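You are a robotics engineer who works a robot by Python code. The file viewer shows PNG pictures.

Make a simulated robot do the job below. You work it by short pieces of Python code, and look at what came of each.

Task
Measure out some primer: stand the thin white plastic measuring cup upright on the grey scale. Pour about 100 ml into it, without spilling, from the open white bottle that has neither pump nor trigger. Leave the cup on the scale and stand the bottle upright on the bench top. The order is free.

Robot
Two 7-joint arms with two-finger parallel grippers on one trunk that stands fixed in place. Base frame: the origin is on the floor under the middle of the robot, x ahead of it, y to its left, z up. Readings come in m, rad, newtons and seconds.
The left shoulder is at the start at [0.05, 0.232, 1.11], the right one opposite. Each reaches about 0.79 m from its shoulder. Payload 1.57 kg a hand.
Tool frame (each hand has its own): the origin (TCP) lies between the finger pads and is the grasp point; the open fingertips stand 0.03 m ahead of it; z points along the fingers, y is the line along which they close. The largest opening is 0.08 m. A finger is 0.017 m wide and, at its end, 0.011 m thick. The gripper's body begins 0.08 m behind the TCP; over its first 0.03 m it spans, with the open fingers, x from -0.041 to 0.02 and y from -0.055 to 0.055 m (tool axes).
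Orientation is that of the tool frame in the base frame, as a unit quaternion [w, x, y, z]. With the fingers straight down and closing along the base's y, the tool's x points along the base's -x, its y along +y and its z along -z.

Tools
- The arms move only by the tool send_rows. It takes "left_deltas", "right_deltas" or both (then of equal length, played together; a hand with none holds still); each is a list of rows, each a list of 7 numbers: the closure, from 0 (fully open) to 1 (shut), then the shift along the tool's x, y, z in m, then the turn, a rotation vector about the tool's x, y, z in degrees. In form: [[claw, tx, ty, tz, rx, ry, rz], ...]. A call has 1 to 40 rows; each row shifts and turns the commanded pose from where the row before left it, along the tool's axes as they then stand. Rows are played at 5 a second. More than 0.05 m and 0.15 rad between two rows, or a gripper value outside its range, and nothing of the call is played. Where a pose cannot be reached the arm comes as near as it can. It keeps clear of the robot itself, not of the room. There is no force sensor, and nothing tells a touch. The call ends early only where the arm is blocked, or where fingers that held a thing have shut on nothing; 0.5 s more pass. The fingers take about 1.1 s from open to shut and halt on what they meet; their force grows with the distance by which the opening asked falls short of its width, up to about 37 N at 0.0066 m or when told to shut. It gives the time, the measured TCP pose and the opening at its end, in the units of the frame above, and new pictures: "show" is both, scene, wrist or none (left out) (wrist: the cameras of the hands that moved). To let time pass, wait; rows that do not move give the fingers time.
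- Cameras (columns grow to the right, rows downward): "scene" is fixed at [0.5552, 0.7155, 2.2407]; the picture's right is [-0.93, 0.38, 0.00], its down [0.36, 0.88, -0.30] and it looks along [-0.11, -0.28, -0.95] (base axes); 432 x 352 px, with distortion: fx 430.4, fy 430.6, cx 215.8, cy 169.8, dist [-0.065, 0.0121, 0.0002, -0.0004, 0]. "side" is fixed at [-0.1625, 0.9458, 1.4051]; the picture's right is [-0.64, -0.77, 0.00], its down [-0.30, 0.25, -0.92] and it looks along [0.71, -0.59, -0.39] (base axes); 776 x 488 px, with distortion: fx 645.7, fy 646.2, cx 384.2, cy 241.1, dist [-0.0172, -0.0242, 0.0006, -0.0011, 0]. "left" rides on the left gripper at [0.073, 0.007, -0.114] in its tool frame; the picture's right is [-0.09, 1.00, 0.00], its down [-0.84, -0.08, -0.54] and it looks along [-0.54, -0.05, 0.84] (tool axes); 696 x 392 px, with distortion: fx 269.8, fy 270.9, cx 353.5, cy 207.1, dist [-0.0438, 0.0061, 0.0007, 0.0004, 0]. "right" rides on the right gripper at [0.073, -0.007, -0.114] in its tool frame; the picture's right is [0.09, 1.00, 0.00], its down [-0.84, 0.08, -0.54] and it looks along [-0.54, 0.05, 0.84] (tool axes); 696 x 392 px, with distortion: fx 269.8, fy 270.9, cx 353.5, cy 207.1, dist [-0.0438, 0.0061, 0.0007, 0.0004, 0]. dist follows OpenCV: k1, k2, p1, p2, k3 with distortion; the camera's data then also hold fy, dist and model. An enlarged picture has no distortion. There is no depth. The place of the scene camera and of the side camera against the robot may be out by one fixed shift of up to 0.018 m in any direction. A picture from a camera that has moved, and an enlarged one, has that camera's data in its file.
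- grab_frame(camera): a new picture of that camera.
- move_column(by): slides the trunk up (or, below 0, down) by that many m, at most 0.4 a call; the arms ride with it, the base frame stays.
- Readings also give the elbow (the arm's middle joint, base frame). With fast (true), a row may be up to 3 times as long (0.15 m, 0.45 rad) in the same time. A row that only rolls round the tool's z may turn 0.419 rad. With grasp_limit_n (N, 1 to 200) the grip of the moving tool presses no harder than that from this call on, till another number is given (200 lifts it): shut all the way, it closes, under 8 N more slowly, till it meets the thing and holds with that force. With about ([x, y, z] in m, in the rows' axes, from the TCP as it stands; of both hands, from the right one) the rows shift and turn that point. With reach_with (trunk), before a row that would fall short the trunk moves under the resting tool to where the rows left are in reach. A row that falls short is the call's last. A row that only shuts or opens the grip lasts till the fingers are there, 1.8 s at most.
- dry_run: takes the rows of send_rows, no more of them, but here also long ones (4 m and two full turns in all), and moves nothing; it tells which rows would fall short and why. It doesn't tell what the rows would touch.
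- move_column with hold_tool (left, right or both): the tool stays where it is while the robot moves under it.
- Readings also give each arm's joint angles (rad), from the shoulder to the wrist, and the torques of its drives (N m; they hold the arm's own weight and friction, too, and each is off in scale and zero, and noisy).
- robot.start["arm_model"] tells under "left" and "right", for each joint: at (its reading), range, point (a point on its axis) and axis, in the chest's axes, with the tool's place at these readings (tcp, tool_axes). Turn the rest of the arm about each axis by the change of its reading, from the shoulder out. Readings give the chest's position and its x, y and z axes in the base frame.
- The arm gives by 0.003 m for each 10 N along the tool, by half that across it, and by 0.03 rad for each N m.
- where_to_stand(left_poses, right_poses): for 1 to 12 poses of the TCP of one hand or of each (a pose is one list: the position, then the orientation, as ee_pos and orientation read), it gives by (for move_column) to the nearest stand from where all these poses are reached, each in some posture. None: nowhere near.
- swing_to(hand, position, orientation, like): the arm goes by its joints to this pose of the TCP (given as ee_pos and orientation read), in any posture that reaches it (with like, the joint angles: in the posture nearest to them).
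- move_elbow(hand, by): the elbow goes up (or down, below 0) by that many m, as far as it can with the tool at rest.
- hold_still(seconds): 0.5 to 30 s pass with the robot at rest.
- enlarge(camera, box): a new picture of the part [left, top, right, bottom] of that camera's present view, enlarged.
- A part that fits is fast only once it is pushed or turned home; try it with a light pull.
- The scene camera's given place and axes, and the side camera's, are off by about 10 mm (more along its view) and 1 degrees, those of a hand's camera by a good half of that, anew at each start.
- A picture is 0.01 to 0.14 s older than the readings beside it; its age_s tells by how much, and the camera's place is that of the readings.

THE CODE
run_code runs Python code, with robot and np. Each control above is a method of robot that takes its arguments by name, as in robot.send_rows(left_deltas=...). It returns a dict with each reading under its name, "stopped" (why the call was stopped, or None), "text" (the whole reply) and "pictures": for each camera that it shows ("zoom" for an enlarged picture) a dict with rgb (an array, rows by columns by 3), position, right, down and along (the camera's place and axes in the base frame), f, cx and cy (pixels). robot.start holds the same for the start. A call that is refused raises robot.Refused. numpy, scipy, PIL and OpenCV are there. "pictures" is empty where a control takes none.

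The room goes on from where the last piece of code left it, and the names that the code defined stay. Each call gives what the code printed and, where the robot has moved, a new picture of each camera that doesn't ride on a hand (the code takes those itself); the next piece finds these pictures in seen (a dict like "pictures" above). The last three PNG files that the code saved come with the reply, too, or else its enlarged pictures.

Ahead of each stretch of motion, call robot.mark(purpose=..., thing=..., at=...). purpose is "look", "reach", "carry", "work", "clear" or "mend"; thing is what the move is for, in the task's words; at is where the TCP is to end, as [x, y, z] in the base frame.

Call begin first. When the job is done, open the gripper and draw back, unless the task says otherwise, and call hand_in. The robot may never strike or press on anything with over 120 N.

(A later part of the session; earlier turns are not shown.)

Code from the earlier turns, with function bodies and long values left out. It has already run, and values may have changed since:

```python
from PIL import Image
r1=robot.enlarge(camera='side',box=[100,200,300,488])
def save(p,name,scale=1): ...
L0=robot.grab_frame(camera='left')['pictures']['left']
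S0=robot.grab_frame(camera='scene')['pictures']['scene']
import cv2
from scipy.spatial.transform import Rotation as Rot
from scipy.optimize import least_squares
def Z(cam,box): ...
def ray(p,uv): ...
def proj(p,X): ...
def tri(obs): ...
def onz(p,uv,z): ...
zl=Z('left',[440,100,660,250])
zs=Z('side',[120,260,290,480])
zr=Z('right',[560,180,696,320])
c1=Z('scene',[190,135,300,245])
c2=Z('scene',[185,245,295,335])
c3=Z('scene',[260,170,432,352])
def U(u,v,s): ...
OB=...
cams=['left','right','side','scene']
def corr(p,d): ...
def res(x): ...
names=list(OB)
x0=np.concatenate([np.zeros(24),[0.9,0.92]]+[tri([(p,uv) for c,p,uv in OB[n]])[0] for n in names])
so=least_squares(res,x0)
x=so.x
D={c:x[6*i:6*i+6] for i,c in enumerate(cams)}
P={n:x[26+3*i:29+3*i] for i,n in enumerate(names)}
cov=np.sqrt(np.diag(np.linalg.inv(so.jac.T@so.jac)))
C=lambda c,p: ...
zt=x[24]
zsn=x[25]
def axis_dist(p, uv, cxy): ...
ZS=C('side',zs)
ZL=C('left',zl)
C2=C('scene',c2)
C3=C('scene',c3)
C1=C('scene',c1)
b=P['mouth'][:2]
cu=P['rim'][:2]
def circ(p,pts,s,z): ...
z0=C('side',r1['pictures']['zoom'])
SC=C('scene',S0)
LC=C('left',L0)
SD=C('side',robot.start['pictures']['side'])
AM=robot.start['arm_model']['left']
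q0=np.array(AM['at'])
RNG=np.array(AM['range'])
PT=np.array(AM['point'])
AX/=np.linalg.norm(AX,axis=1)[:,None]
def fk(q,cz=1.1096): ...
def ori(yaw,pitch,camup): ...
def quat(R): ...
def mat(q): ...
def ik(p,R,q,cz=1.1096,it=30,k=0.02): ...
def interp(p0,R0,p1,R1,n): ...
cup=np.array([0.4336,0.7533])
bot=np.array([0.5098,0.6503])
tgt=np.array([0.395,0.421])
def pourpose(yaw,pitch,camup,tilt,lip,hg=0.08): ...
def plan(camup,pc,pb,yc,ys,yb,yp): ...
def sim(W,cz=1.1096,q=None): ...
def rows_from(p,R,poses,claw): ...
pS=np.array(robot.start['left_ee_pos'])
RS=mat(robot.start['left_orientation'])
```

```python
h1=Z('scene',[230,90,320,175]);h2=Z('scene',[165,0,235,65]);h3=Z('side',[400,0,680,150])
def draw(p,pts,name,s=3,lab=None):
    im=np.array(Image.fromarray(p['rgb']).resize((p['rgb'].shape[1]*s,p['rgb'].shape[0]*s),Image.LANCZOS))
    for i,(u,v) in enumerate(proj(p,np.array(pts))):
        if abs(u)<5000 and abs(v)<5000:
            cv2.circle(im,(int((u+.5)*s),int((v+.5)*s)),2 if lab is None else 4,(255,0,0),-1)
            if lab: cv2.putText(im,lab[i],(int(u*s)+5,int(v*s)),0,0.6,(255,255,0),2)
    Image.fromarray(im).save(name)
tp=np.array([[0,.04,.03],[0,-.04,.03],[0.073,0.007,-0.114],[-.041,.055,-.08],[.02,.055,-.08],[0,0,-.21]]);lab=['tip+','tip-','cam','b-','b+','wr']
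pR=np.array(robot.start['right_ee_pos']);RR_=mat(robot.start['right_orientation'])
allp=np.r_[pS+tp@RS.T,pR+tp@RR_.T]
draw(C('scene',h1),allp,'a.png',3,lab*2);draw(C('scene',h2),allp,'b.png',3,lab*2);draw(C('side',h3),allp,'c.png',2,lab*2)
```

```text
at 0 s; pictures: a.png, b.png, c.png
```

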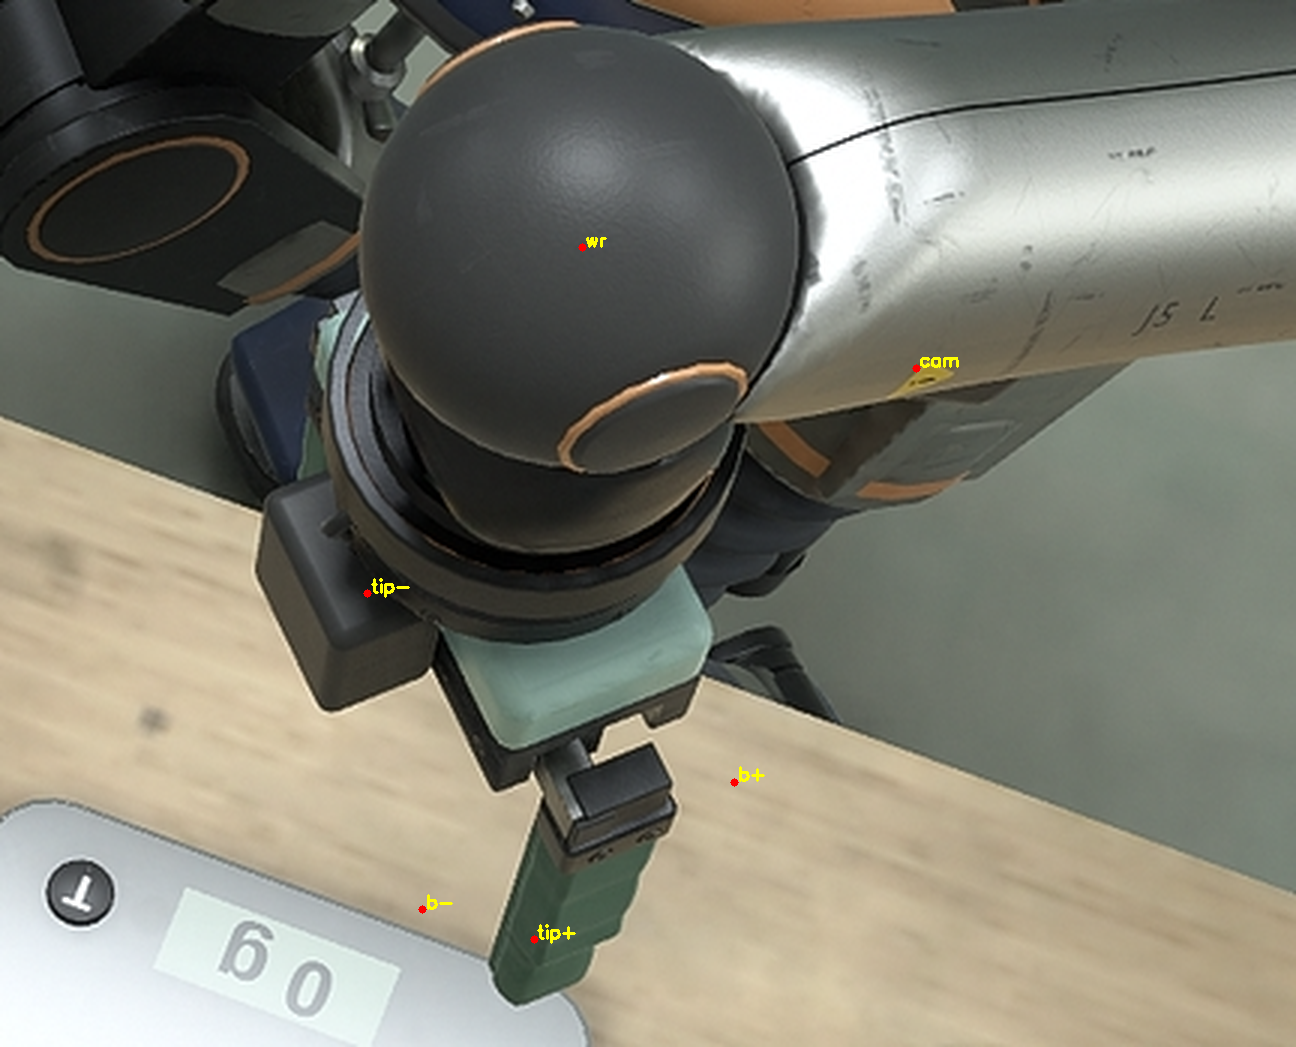

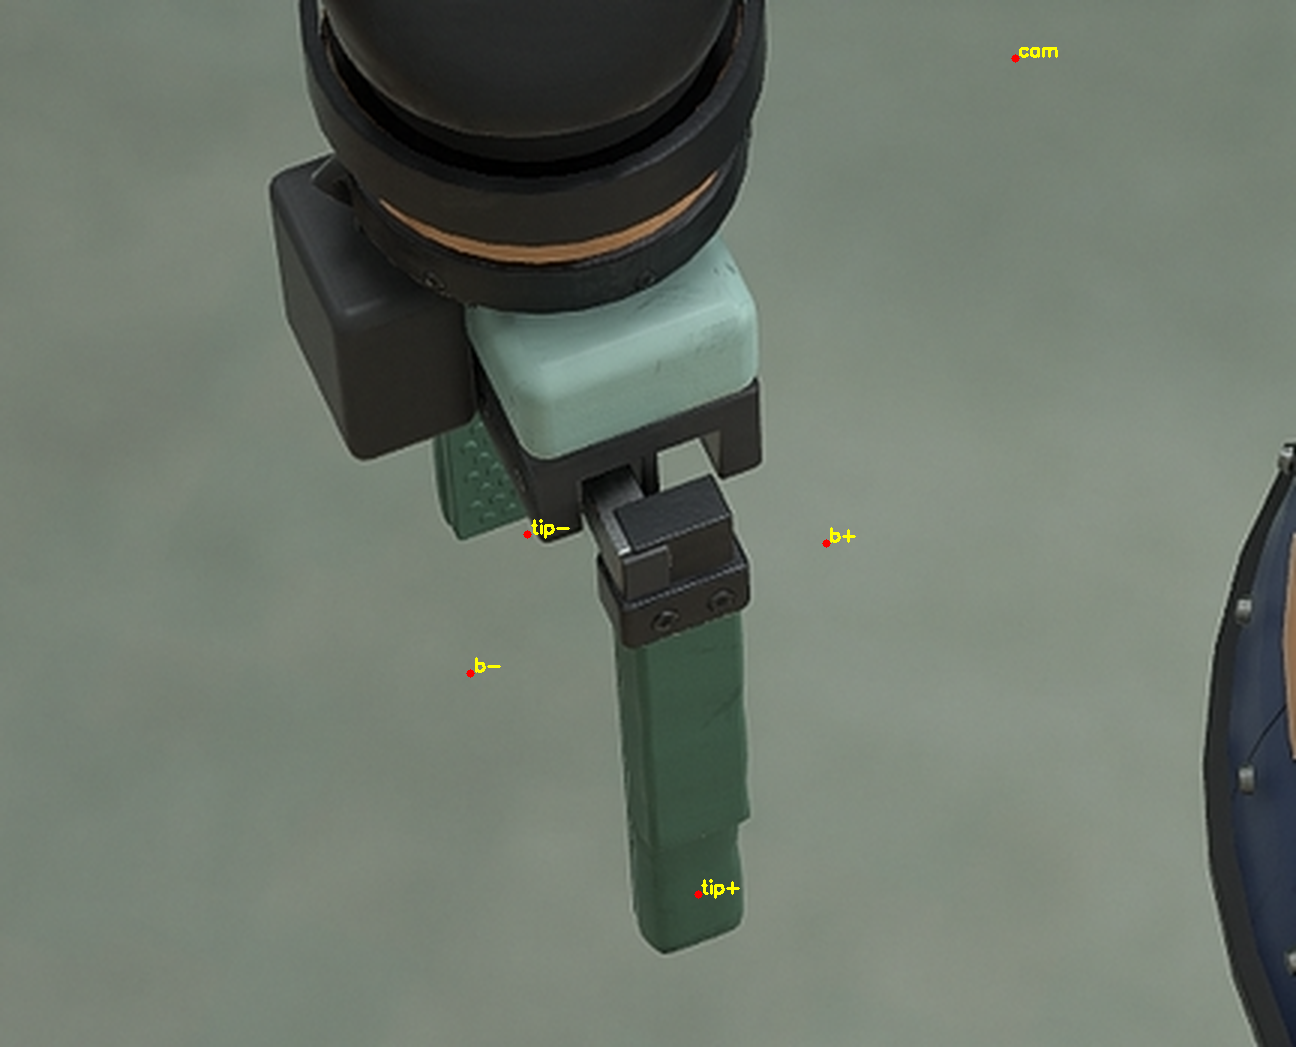

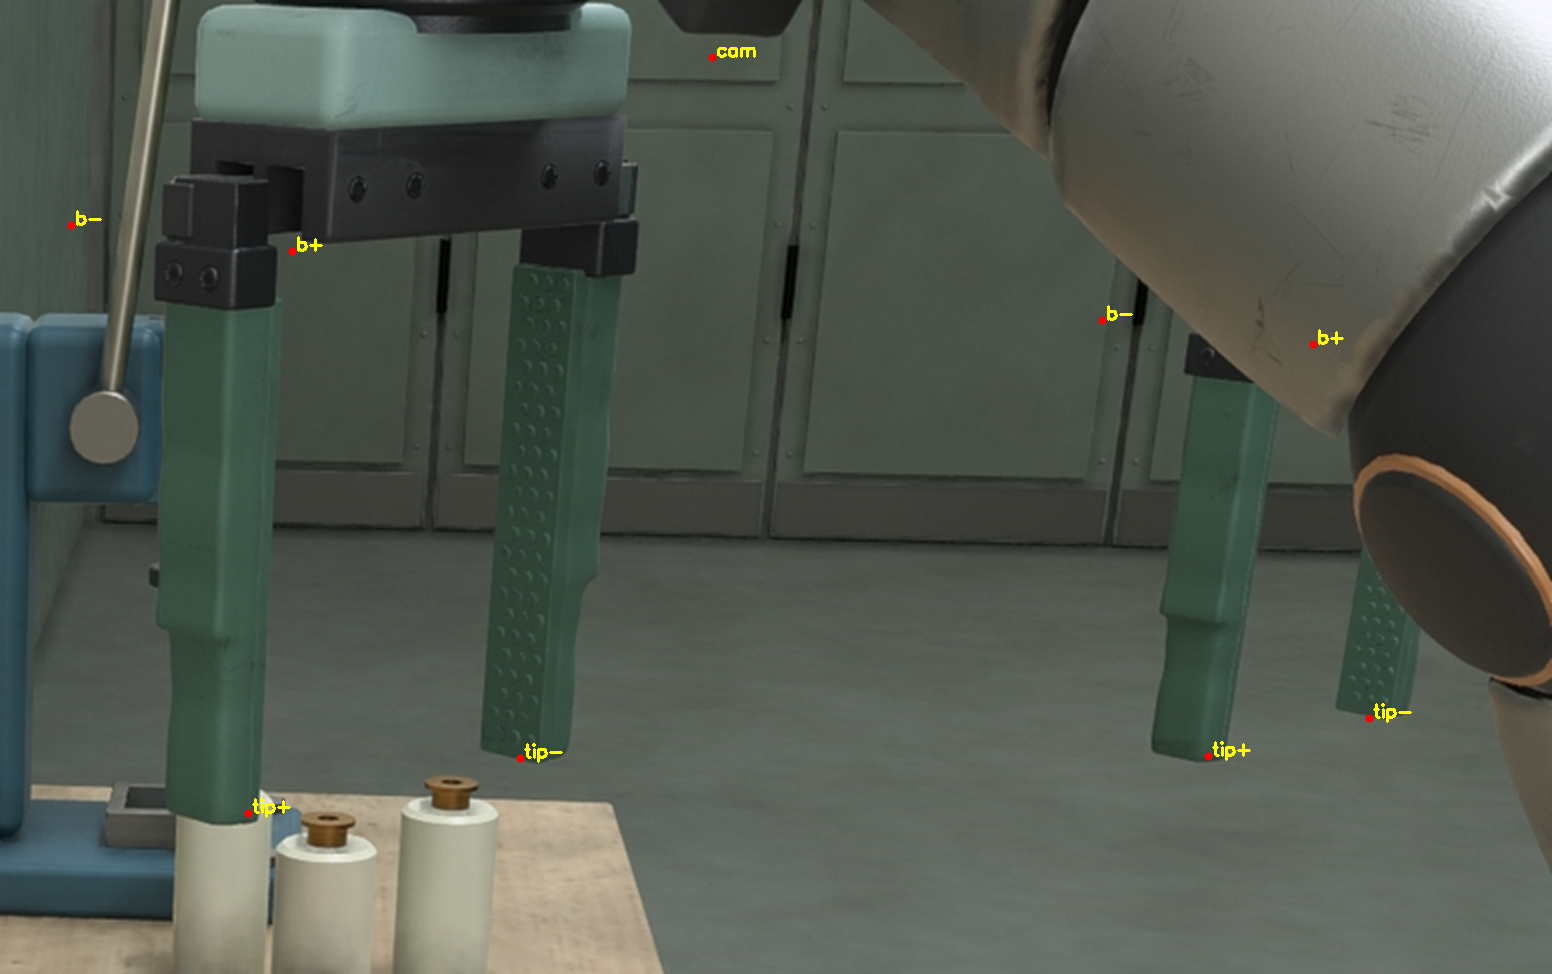

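```python
from scipy.interpolate import BSpline
cmd={'p':pS.copy(),'R':RS.copy(),'c':0.0}
def path(ctrl,vmax=0.035,wmax=0.12,nmin=4,start=None):
    """smooth B-spline through control poses (corners rounded), eased at both ends"""
    p0,R0=start or (cmd['p'],cmd['R'])
    Q=np.array([np.r_[p0,0,0,0]]+[np.r_[p,Rot.from_matrix(R@R0.T).as_rotvec()] for p,R in ctrl])
    k=min(2,len(Q)-1);n=len(Q)
    t=np.r_[[0]*k,np.linspace(0,1,n-k+1),[1]*k]
    S=BSpline(t,Q,k)(np.linspace(0,1,801));d=np.diff(S,axis=0)
    s=np.r_[0,np.cumsum(np.maximum(np.linalg.norm(d[:,:3],axis=1)/vmax,np.linalg.norm(d[:,3:],axis=1)/wmax)+1e-9)]
    N=max(nmin,int(np.ceil(s[-1]+2.6)))
    i=np.arange(N)+.5;w=np.minimum(1,np.minimum(i/2.0,(N-i)/3.0));ss=np.cumsum(w)/w.sum()*s[-1]
    X=np.stack([np.interp(ss,s,S[:,j]) for j in range(6)],1)
    return [(v[:3],Rot.from_rotvec(v[3:]).as_matrix()@R0) for v in X]
def report(r):
    p=np.array(r['left_ee_pos']);R=mat(r['left_orientation'])
    print('t',r['clock'],'stopped',r['stopped'],'pos',p,'err mm',((p-cmd['p'])*1e3).round(1),'deg',np.degrees(Rot.from_matrix(R@cmd['R'].T).as_rotvec()).round(2),'gap',r['left_finger_gap'])
    print('  q',r['left_joint angles'],'tau',r['left_joint torques'],'elbow',r['left_elbow'],'chest',r['chest position'])
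def go(poses,claw=None,**kw):
    global last
    claw=cmd['c'] if claw is None else claw
    rows=rows_from(cmd['p'],cmd['R'],poses,claw)
    r=robot.send_rows(left_deltas=rows,**kw)
    cmd['p'],cmd['R']=poses[-1][0].copy(),poses[-1][1].copy();cmd['c']=rows[-1][0]
    last=r;report(r);return r
def dry(poses):
    print(len(poses),robot.dry_run(left_deltas=rows_from(cmd['p'],cmd['R'],poses,cmd['c']))['text'])
Rc=ori(40,40,False);gc=np.r_[cup,zt+0.044]
pre=gc-0.10*Rc[:,2]
T=path([(pre-0.07*Rc[:,2],ori(36,46,False)),(pre,Rc)],vmax=0.04)
dry(T)
robot.mark(purpose='reach',thing='thin white plastic measuring cup',at=gc.round(3).tolist())
r=go(T,show='wrist')
L1=robot.grab_frame(camera='left')['pictures']['left'];r_L1=r
def ring(c,z,rad,n=40): return [[c[0]+rad*np.cos(a),c[1]+rad*np.sin(a),z] for a in np.linspace(0,2*np.pi,n,endpoint=False)]
def tips(r):
    g=r['left_finger_gap']/2
    return (np.array(r['left_ee_pos'])+np.array([[a,b,.03] for a in(-.0085,.0085) for b in (-g,g)])@mat(r['left_orientation']).T).tolist()
draw(C('left',L1),ring(cup,zt,.0275)+ring(cup,zt+.085,.0374)+ring(bot,zt,.036)+tips(r)+[P[k].tolist() for k in ('kB','kC','kF','kG')],'a.png',2)
```

```text
13 every row is in reach
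t 3.0 stopped None pos [0.3753 0.704  1.0077] err mm [ 0.4 -0.1  3.5] deg [-0.31 -0.08 -0.03] gap 0.0799
  q [0.867, 1.96, -1.035, 1.651, 1.269, -0.677, 0.737] tau [2.44, 7.6, 5.88, -1.18, -0.33, 0.56, 0.01] elbow [-0.0154, 0.5135, 1.1806] chest [-0.0006, -0.0, 1.1095]
at 3 s; pictures: scene, side, a.png
```

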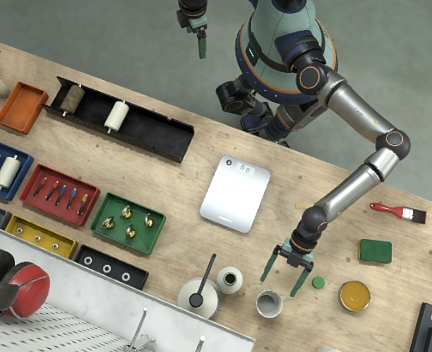

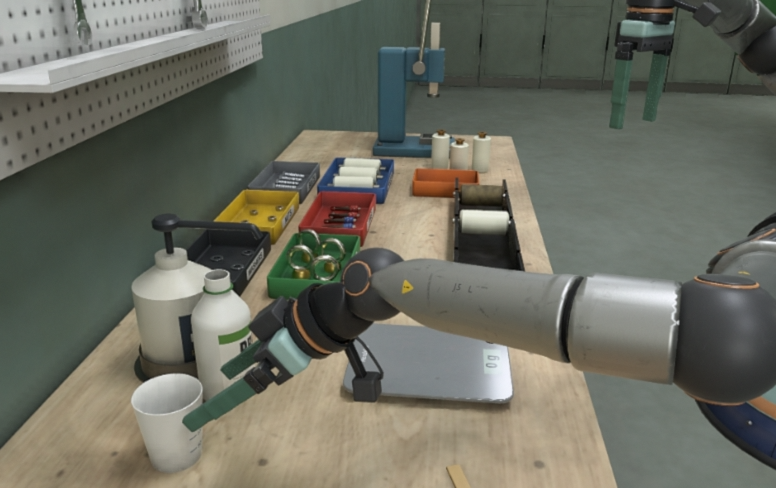

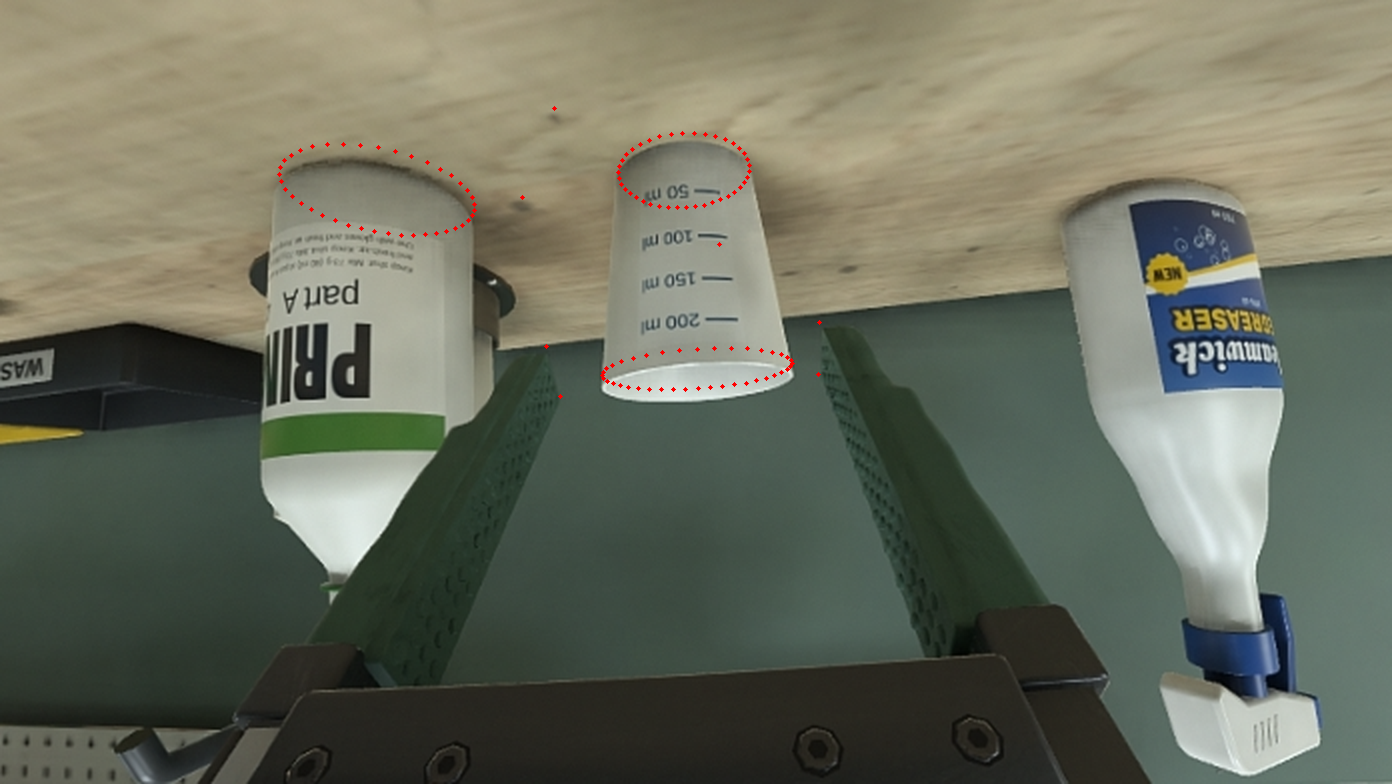

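```python
g=robot.grab_frame(camera='left');print(g['text']);print(g['pictures']['left']['position'],L1['position'],r['pictures']['left']['position'])
l2=Z('left',[230,40,450,220]);s2=Z('side',[120,320,400,488]);c4=Z('scene',[245,235,330,325])
save(l2,'a.png',2);save(s2,'b.png',2);save(c4,'c.png',3)
```

```text
taken
[0.2673 0.6232 1.0249] [0.2673 0.6232 1.0249] [0.2673 0.6232 1.0249]
at 3 s; pictures: a.png, b.png, c.png
```

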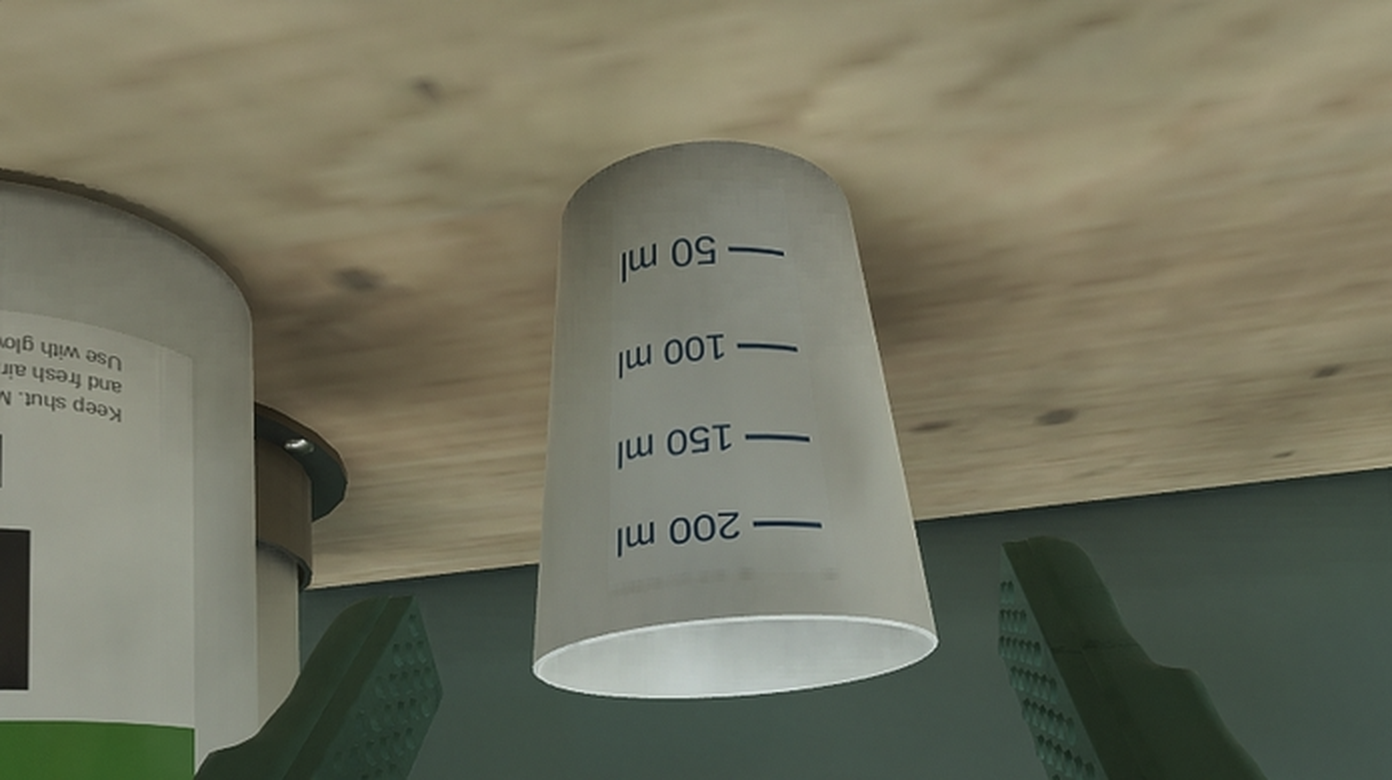

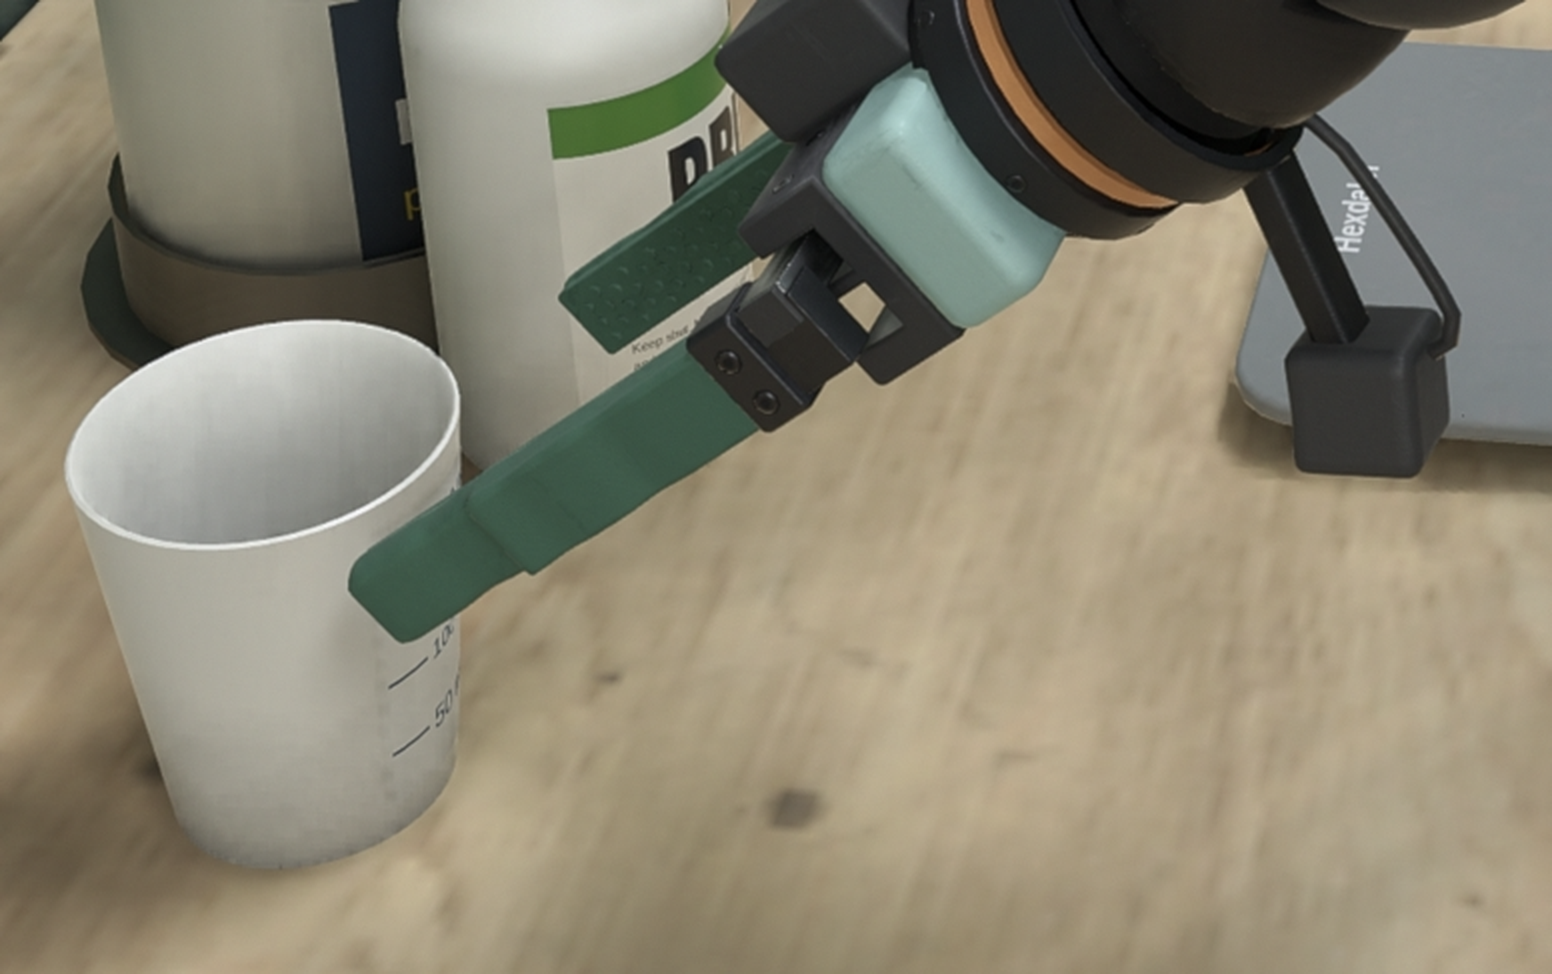

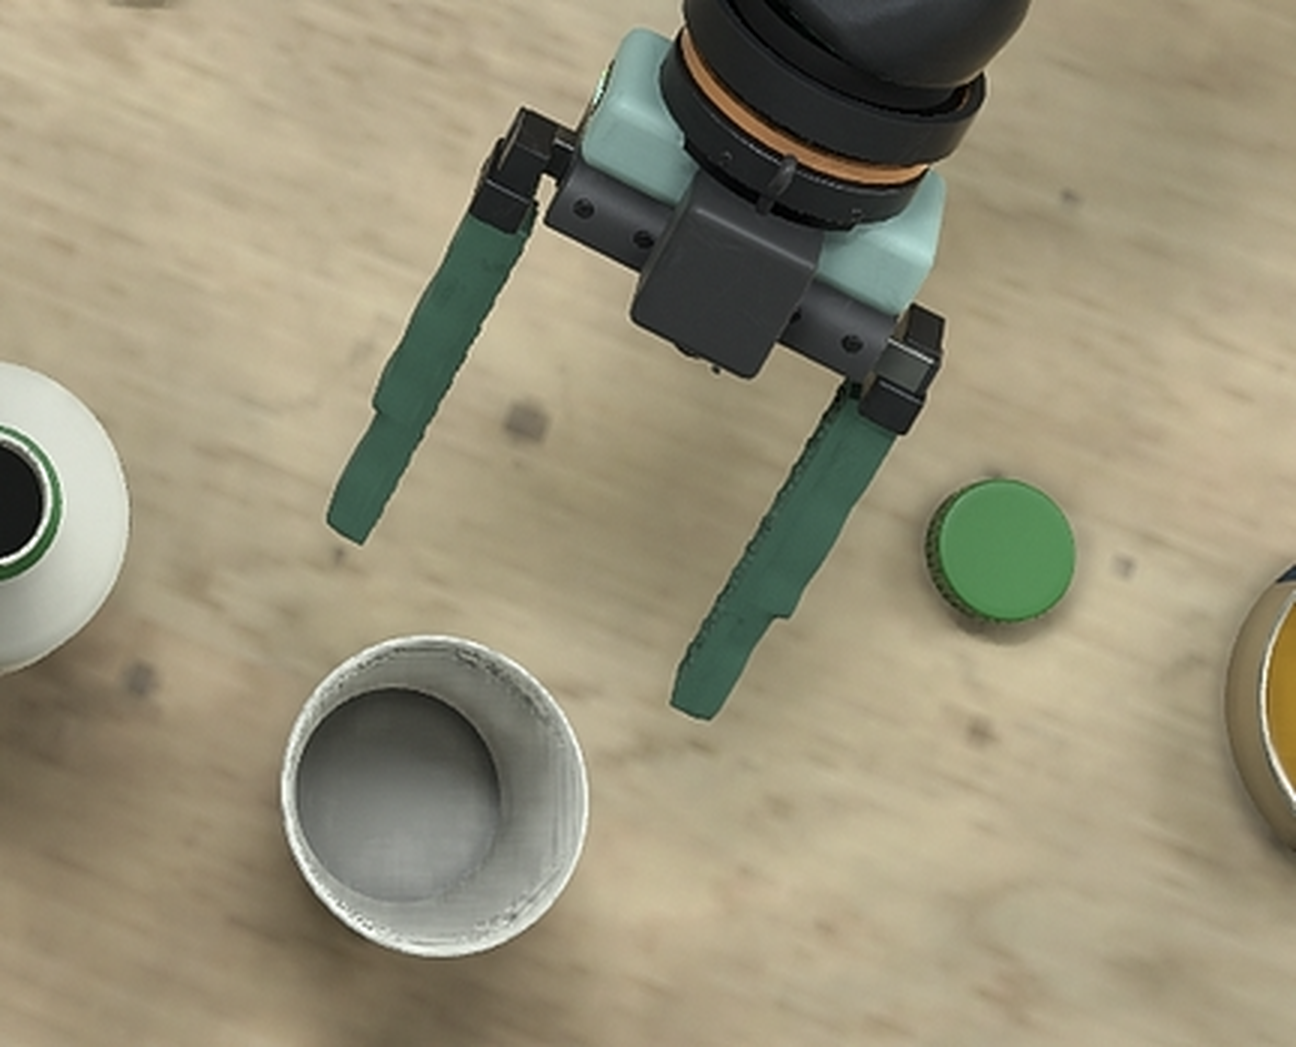

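```python
OB['kF'].append(('left',l2,U(427,89,2)));OB['kC'].append(('left',l2,U(357,280,2)))
OB['g50']=[('left',l2,U(784,254,2)),('side',s2,U(393,755,2)),('left',zl,U(668,94,2))]
OB['g100']=[('left',l2,U(797,349,2)),('side',s2,U(389,688,2)),('left',zl,U(703,101,2))]
OB['g200']=[('left',l2,U(821,525,2)),('side',zs,U(702,697,2)),('left',zl,U(769,117,2))]
def toolpt(r,v,h='left'): return np.array(r[h+'_ee_pos'])+mat(r[h+'_orientation'])@np.array(v)
KN=[('left',l2,U(412,597,2),toolpt(r_L1,[.008,-.04,.03]),2),('left',l2,U(442,694,2),toolpt(r_L1,[-.008,-.04,.03]),2),
('left',l2,U(1004,543,2),toolpt(r_L1,[.008,.04,.03]),2),('left',l2,U(998,640,2),toolpt(r_L1,[-.008,.04,.03]),2),
('side',s2,U(611,353,2),toolpt(r_L1,[.008,-.04,.03]),2),('side',s2,U(559,298,2),toolpt(r_L1,[-.008,-.04,.03]),2),
('scene',c4,U(363,545,3),toolpt(r_L1,[-.008,-.04,.03]),1),('scene',c4,U(670,705,3),toolpt(r_L1,[-.008,.04,.03]),1),
('side',h3,U(511,753,2),toolpt(robot.start,[0,-.04,.03]),2),('side',h3,U(1358,712,2),toolpt(robot.start,[0,-.04,.03],'right'),2)]
def res2(x):
    D={c:x[6*i:6*i+6] for i,c in enumerate(cams)}
    return np.r_[res(x),np.concatenate([(proj(corr(p,D[c]),X)[0]-uv)/s for c,p,uv,X,s in KN])]
names=list(OB)
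x0=np.concatenate([np.zeros(24),[0.9,0.92]]+[tri([(p,uv) for c,p,uv in OB[n]])[0] for n in names])
so=least_squares(res2,x0,loss='soft_l1');x=so.x
print('cost',so.cost,len(so.fun)-len(x),so.fun[-20:].round(1))
D={c:x[6*i:6*i+6] for i,c in enumerate(cams)};P={n:x[26+3*i:29+3*i] for i,n in enumerate(names)}
for c in cams:print(c,D[c].round(4))
zt,zsn=x[24:26];print(zt,zsn,P['mouth'],P['rim'],P['g100'],P['g50'],P['g200'])
ZS=C('side',zs);ZL=C('left',zl);C2=C('scene',c2);C1=C('scene',c1);zr_=P['rim'][2]
print('rim scene',circ(C2,[(829,682),(1137,682),(982,521),(982,844)],3,zr_))
print('rim left',circ(ZL,[(660,285),(740,351),(921,190),(850,119),(700,190),(880,280)],2,zr_))
print('rim side',circ(ZS,[(451,620),(766,568),(560,684),(655,501)],2,zr_))
print('bottle body',circ(C2,[(379,400),(678,400),(528,245)],3,zt+0.115))
cc=circ(C2,[(829,682),(1137,682),(982,521),(982,844)],3,zr_)[0][:2]
for uv in [(532,670),(938,640),(562,220),(850,205),(548,430),(893,420)]:print(axis_dist(C('left',l2),U(*uv,2),cc))
print(axis_dist(C('left',l2),U(255,550,2),P['mouth'][:2]))
sc=np.array([onz(C1,U(*uv,3),zsn) for uv in [(440,178),(903,350),(680,955),(200,760)]]);print(sc.round(3),sc.mean(0))
```

```text
cost 21.422560761832315 100 [ 1.4 -0.2  0.9  0.1 -1.8  0.  -0.8  1.5  0.1  0.3 -0.2 -0.   0.8  0.1
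 -1.1 -1.6 -0.   1.1  0.2  0.6]
left [ 0.0047 -0.001   0.      0.002   0.0074  0.0073]
right [ 0.002  -0.0039 -0.0003  0.0033  0.0032  0.0082]
side [ 0.01   -0.008   0.003  -0.0056 -0.0036 -0.0094]
scene [-0.0138 -0.0155  0.0174 -0.0014  0.0011  0.0193]
0.9001340868739228 0.918229341276996 [0.50648665 0.64764386 1.06755135] [0.43000678 0.75135089 0.98454514] [0.39890376 0.74425045 0.93921362] [0.40081131 0.74467066 0.92147716] [0.39608359 0.74361079 0.9701336 ]
rim scene (array([0.4308, 0.7508, 0.0371]), np.float64(0.0))
rim left (array([0.4309, 0.7512, 0.0374]), np.float64(0.0003))
rim side (array([0.4313, 0.7502, 0.0369]), np.float64(0.0))
bottle body (array([0.5062, 0.6481, 0.0357]), np.float64(0.0))
(-0.037, 0.0849)
(0.0369, 0.0848)
(-0.0273, -0.0024)
(0.0283, -0.0014)
(-0.032, 0.0398)
(0.0326, 0.0426)
(0.037, 0.0527)
[[0.362 0.275 0.918]
 [0.244 0.392 0.918]
 [0.397 0.547 0.918]
 [0.514 0.428 0.918]] [0.37940736 0.41022601 0.91822934]
at 3 s; pictures: none, as the robot has not moved
```

```python
cup=np.array([0.431,0.7508]);bot=np.array([0.5063,0.648])
gc=np.r_[cup,zt+0.042]
robot.mark(purpose='reach',thing='thin white plastic measuring cup',at=gc.round(3).tolist())
r=go(path([(gc,Rc)],vmax=0.022),show='wrist')
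c5=Z('scene',[235,265,305,330]);l3=r['pictures']['left']
draw(C('left',l3),ring(cup,zt,.0275)+ring(cup,zt+.085,.037)+tips(r),'a.png',2);save(c5,'b.png',2)
```

```text
t 4.7 stopped None pos [0.4309 0.7507 0.9429] err mm [-0.1 -0.1  0.8] deg [-0.26 -0.06 -0.12] gap 0.0799
  q [0.822, 1.648, -1.007, 1.267, 1.246, -0.611, 0.576] tau [4.79, 9.17, 5.23, -0.23, -0.27, 0.67, 0.03] elbow [0.0551, 0.5255, 1.1209] chest [-0.0005, -0.0001, 1.1095]
at 5 s; pictures: scene, side, a.png, b.png
```

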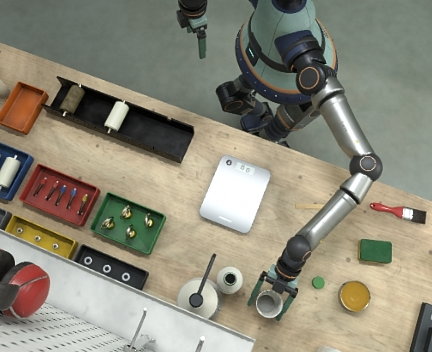

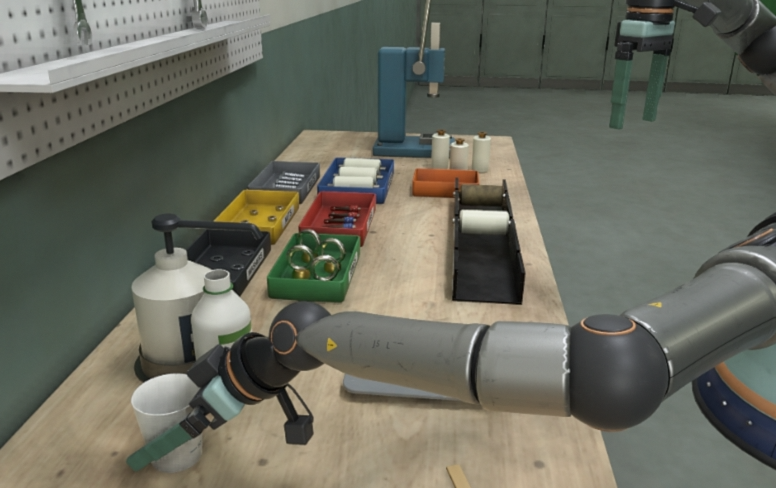

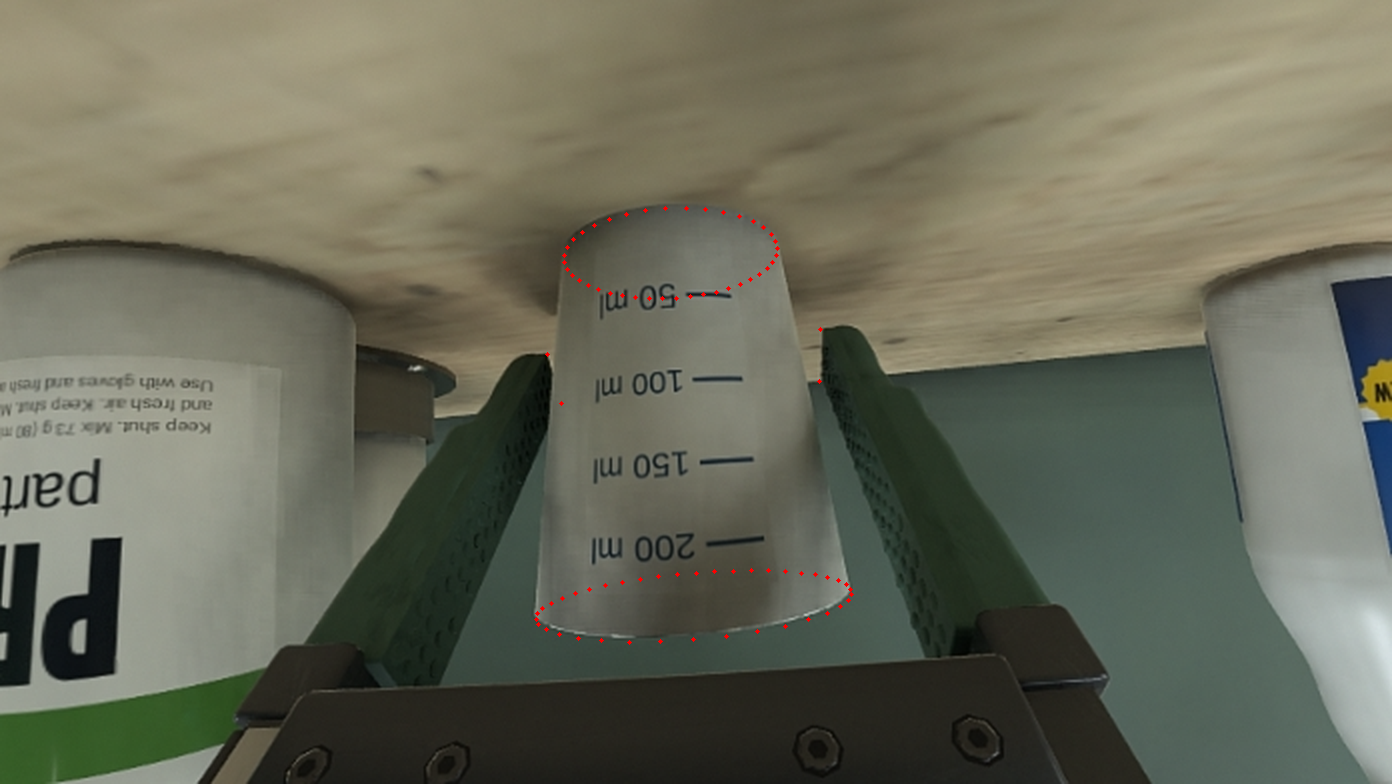

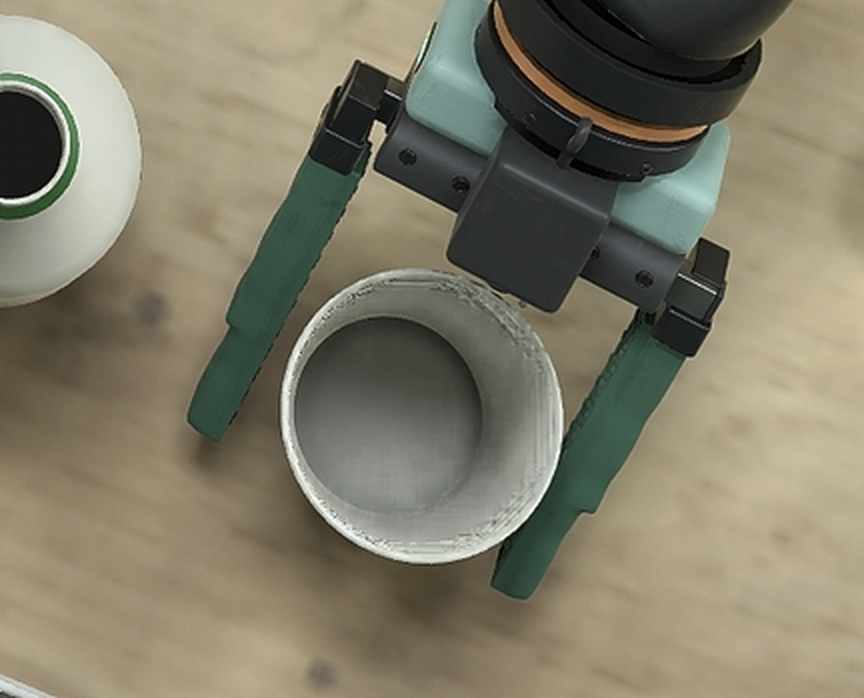

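```python
r=go([(cmd['p'],cmd['R'])],claw=1.0,grasp_limit_n=3,show='wrist');print(r['text'])
r_gc=r
draw(C('left',r['pictures']['left']),ring(cup,zt,.0275)+ring(cup,zt+.085,.037)+tips(r),'a.png',2)
```

```text
t 6.1 stopped None pos [0.4308 0.7511 0.942 ] err mm [-0.2  0.3 -0.1] deg [-0.26 -0.06 -0.12] gap 0.0661
  q [0.82, 1.651, -1.009, 1.267, 1.248, -0.609, 0.576] tau [5.38, 8.95, 5.5, -0.63, -0.19, 0.6, -0.01] elbow [0.0534, 0.5278, 1.1195] chest [-0.0006, -0.0001, 1.1095]
clock: 6.1
left_ee_pos: [0.4308, 0.7511, 0.942]
left_orientation: [0.397, -0.31, 0.852, 0.142]
left_finger_gap: 0.0661
left_joint angles: [0.82, 1.651, -1.009, 1.267, 1.248, -0.609, 0.576]
left_joint torques: [5.38, 8.95, 5.5, -0.63, -0.19, 0.6, -0.01]
left_elbow: [0.0534, 0.5278, 1.1195]
right_ee_pos: [0.3454, 0.0355, 1.2268]
right_orientation: [0.002, 0.0, 1.0, 0.001]
right_finger_gap: 0.0797
right_joint angles: [2.285, -0.023, -1.361, 1.091, -0.965, 2.011, -1.81]
right_joint torques: [9.64, 3.46, 3.88, -2.29, 0.02, 0.1, -0.04]
right_elbow: [0.2694, -0.2051, 1.301]
left joints allow a turn about the tool's z of: [3.491, -2.443]
trunk travel left (down, up): [-0.278, 0.164]
chest position: [-0.0006, -0.0001, 1.1095]
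chest axes: [[1.0, 0.0, 0.0], [0.0, 1.0, 0.0], [0.0, 0.0, 1.0]]
at 6 s; pictures: scene, side, a.png
```

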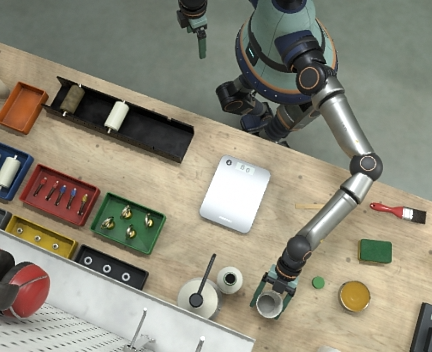

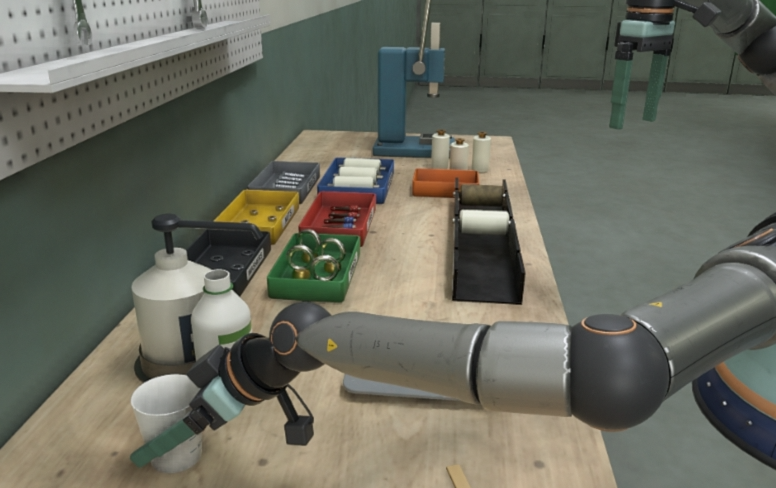

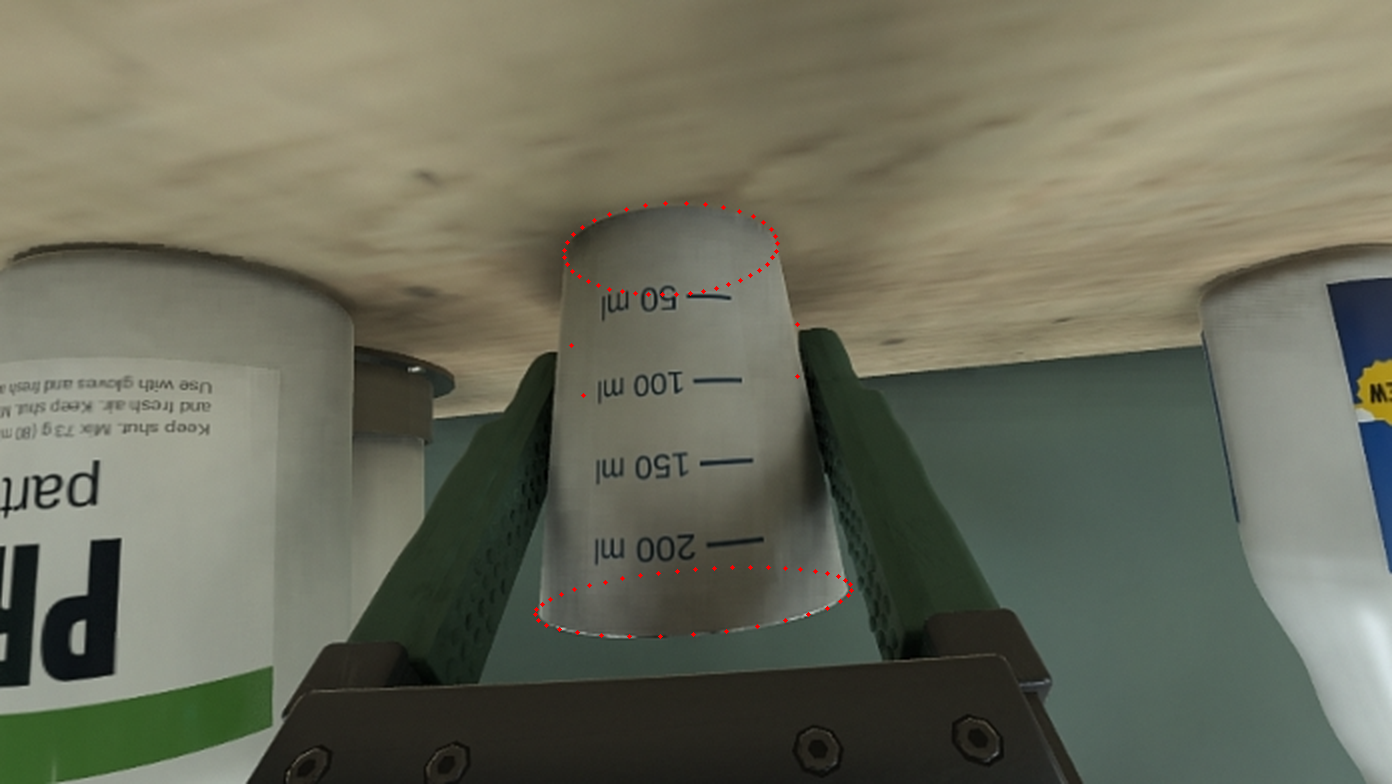

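```python
tgt=np.array([0.390,0.421]);Rs=ori(0,40,False);gs=np.r_[tgt,zsn+0.042]
T=path([(gc+[-0.01,-0.005,0.05],Rc),(np.array([0.365,0.68,gc[2]+0.065]),ori(30,40,False)),(gs+[0,0,0.045],Rs),(gs+[0,0,0.003],Rs)],vmax=0.032)
dry(T)
print('min dist to bottle',min(np.linalg.norm((p+R@[0,-.048,.03])[:2]-bot) for p,R in T)-0.036)
robot.mark(purpose='carry',thing='thin white plastic measuring cup',at=gs.round(3).tolist())
r=go(T,show='wrist')
draw(C('left',r['pictures']['left']),ring(tgt,zsn,.0275)+ring(tgt,zsn+.085,.037),'a.png',2)
save(Z('right',[490,40,696,210]),'b.png',2)
```

```text
16 every row is in reach
min dist to bottle 0.0411594781280197
t 9.8 stopped None pos [0.3905 0.4202 0.9644] err mm [ 0.5 -0.8  1.2] deg [-0.2   0.2   0.16] gap 0.066
  q [0.948, 1.993, -1.15, 2.347, 1.031, -0.541, 0.803] tau [1.92, 5.42, 4.64, -0.5, -0.14, 0.61, -0.07] elbow [-0.0305, 0.5095, 1.1786] chest [-0.0002, -0.0007, 1.1094]
at 10 s; pictures: scene, side, a.png, b.png
```

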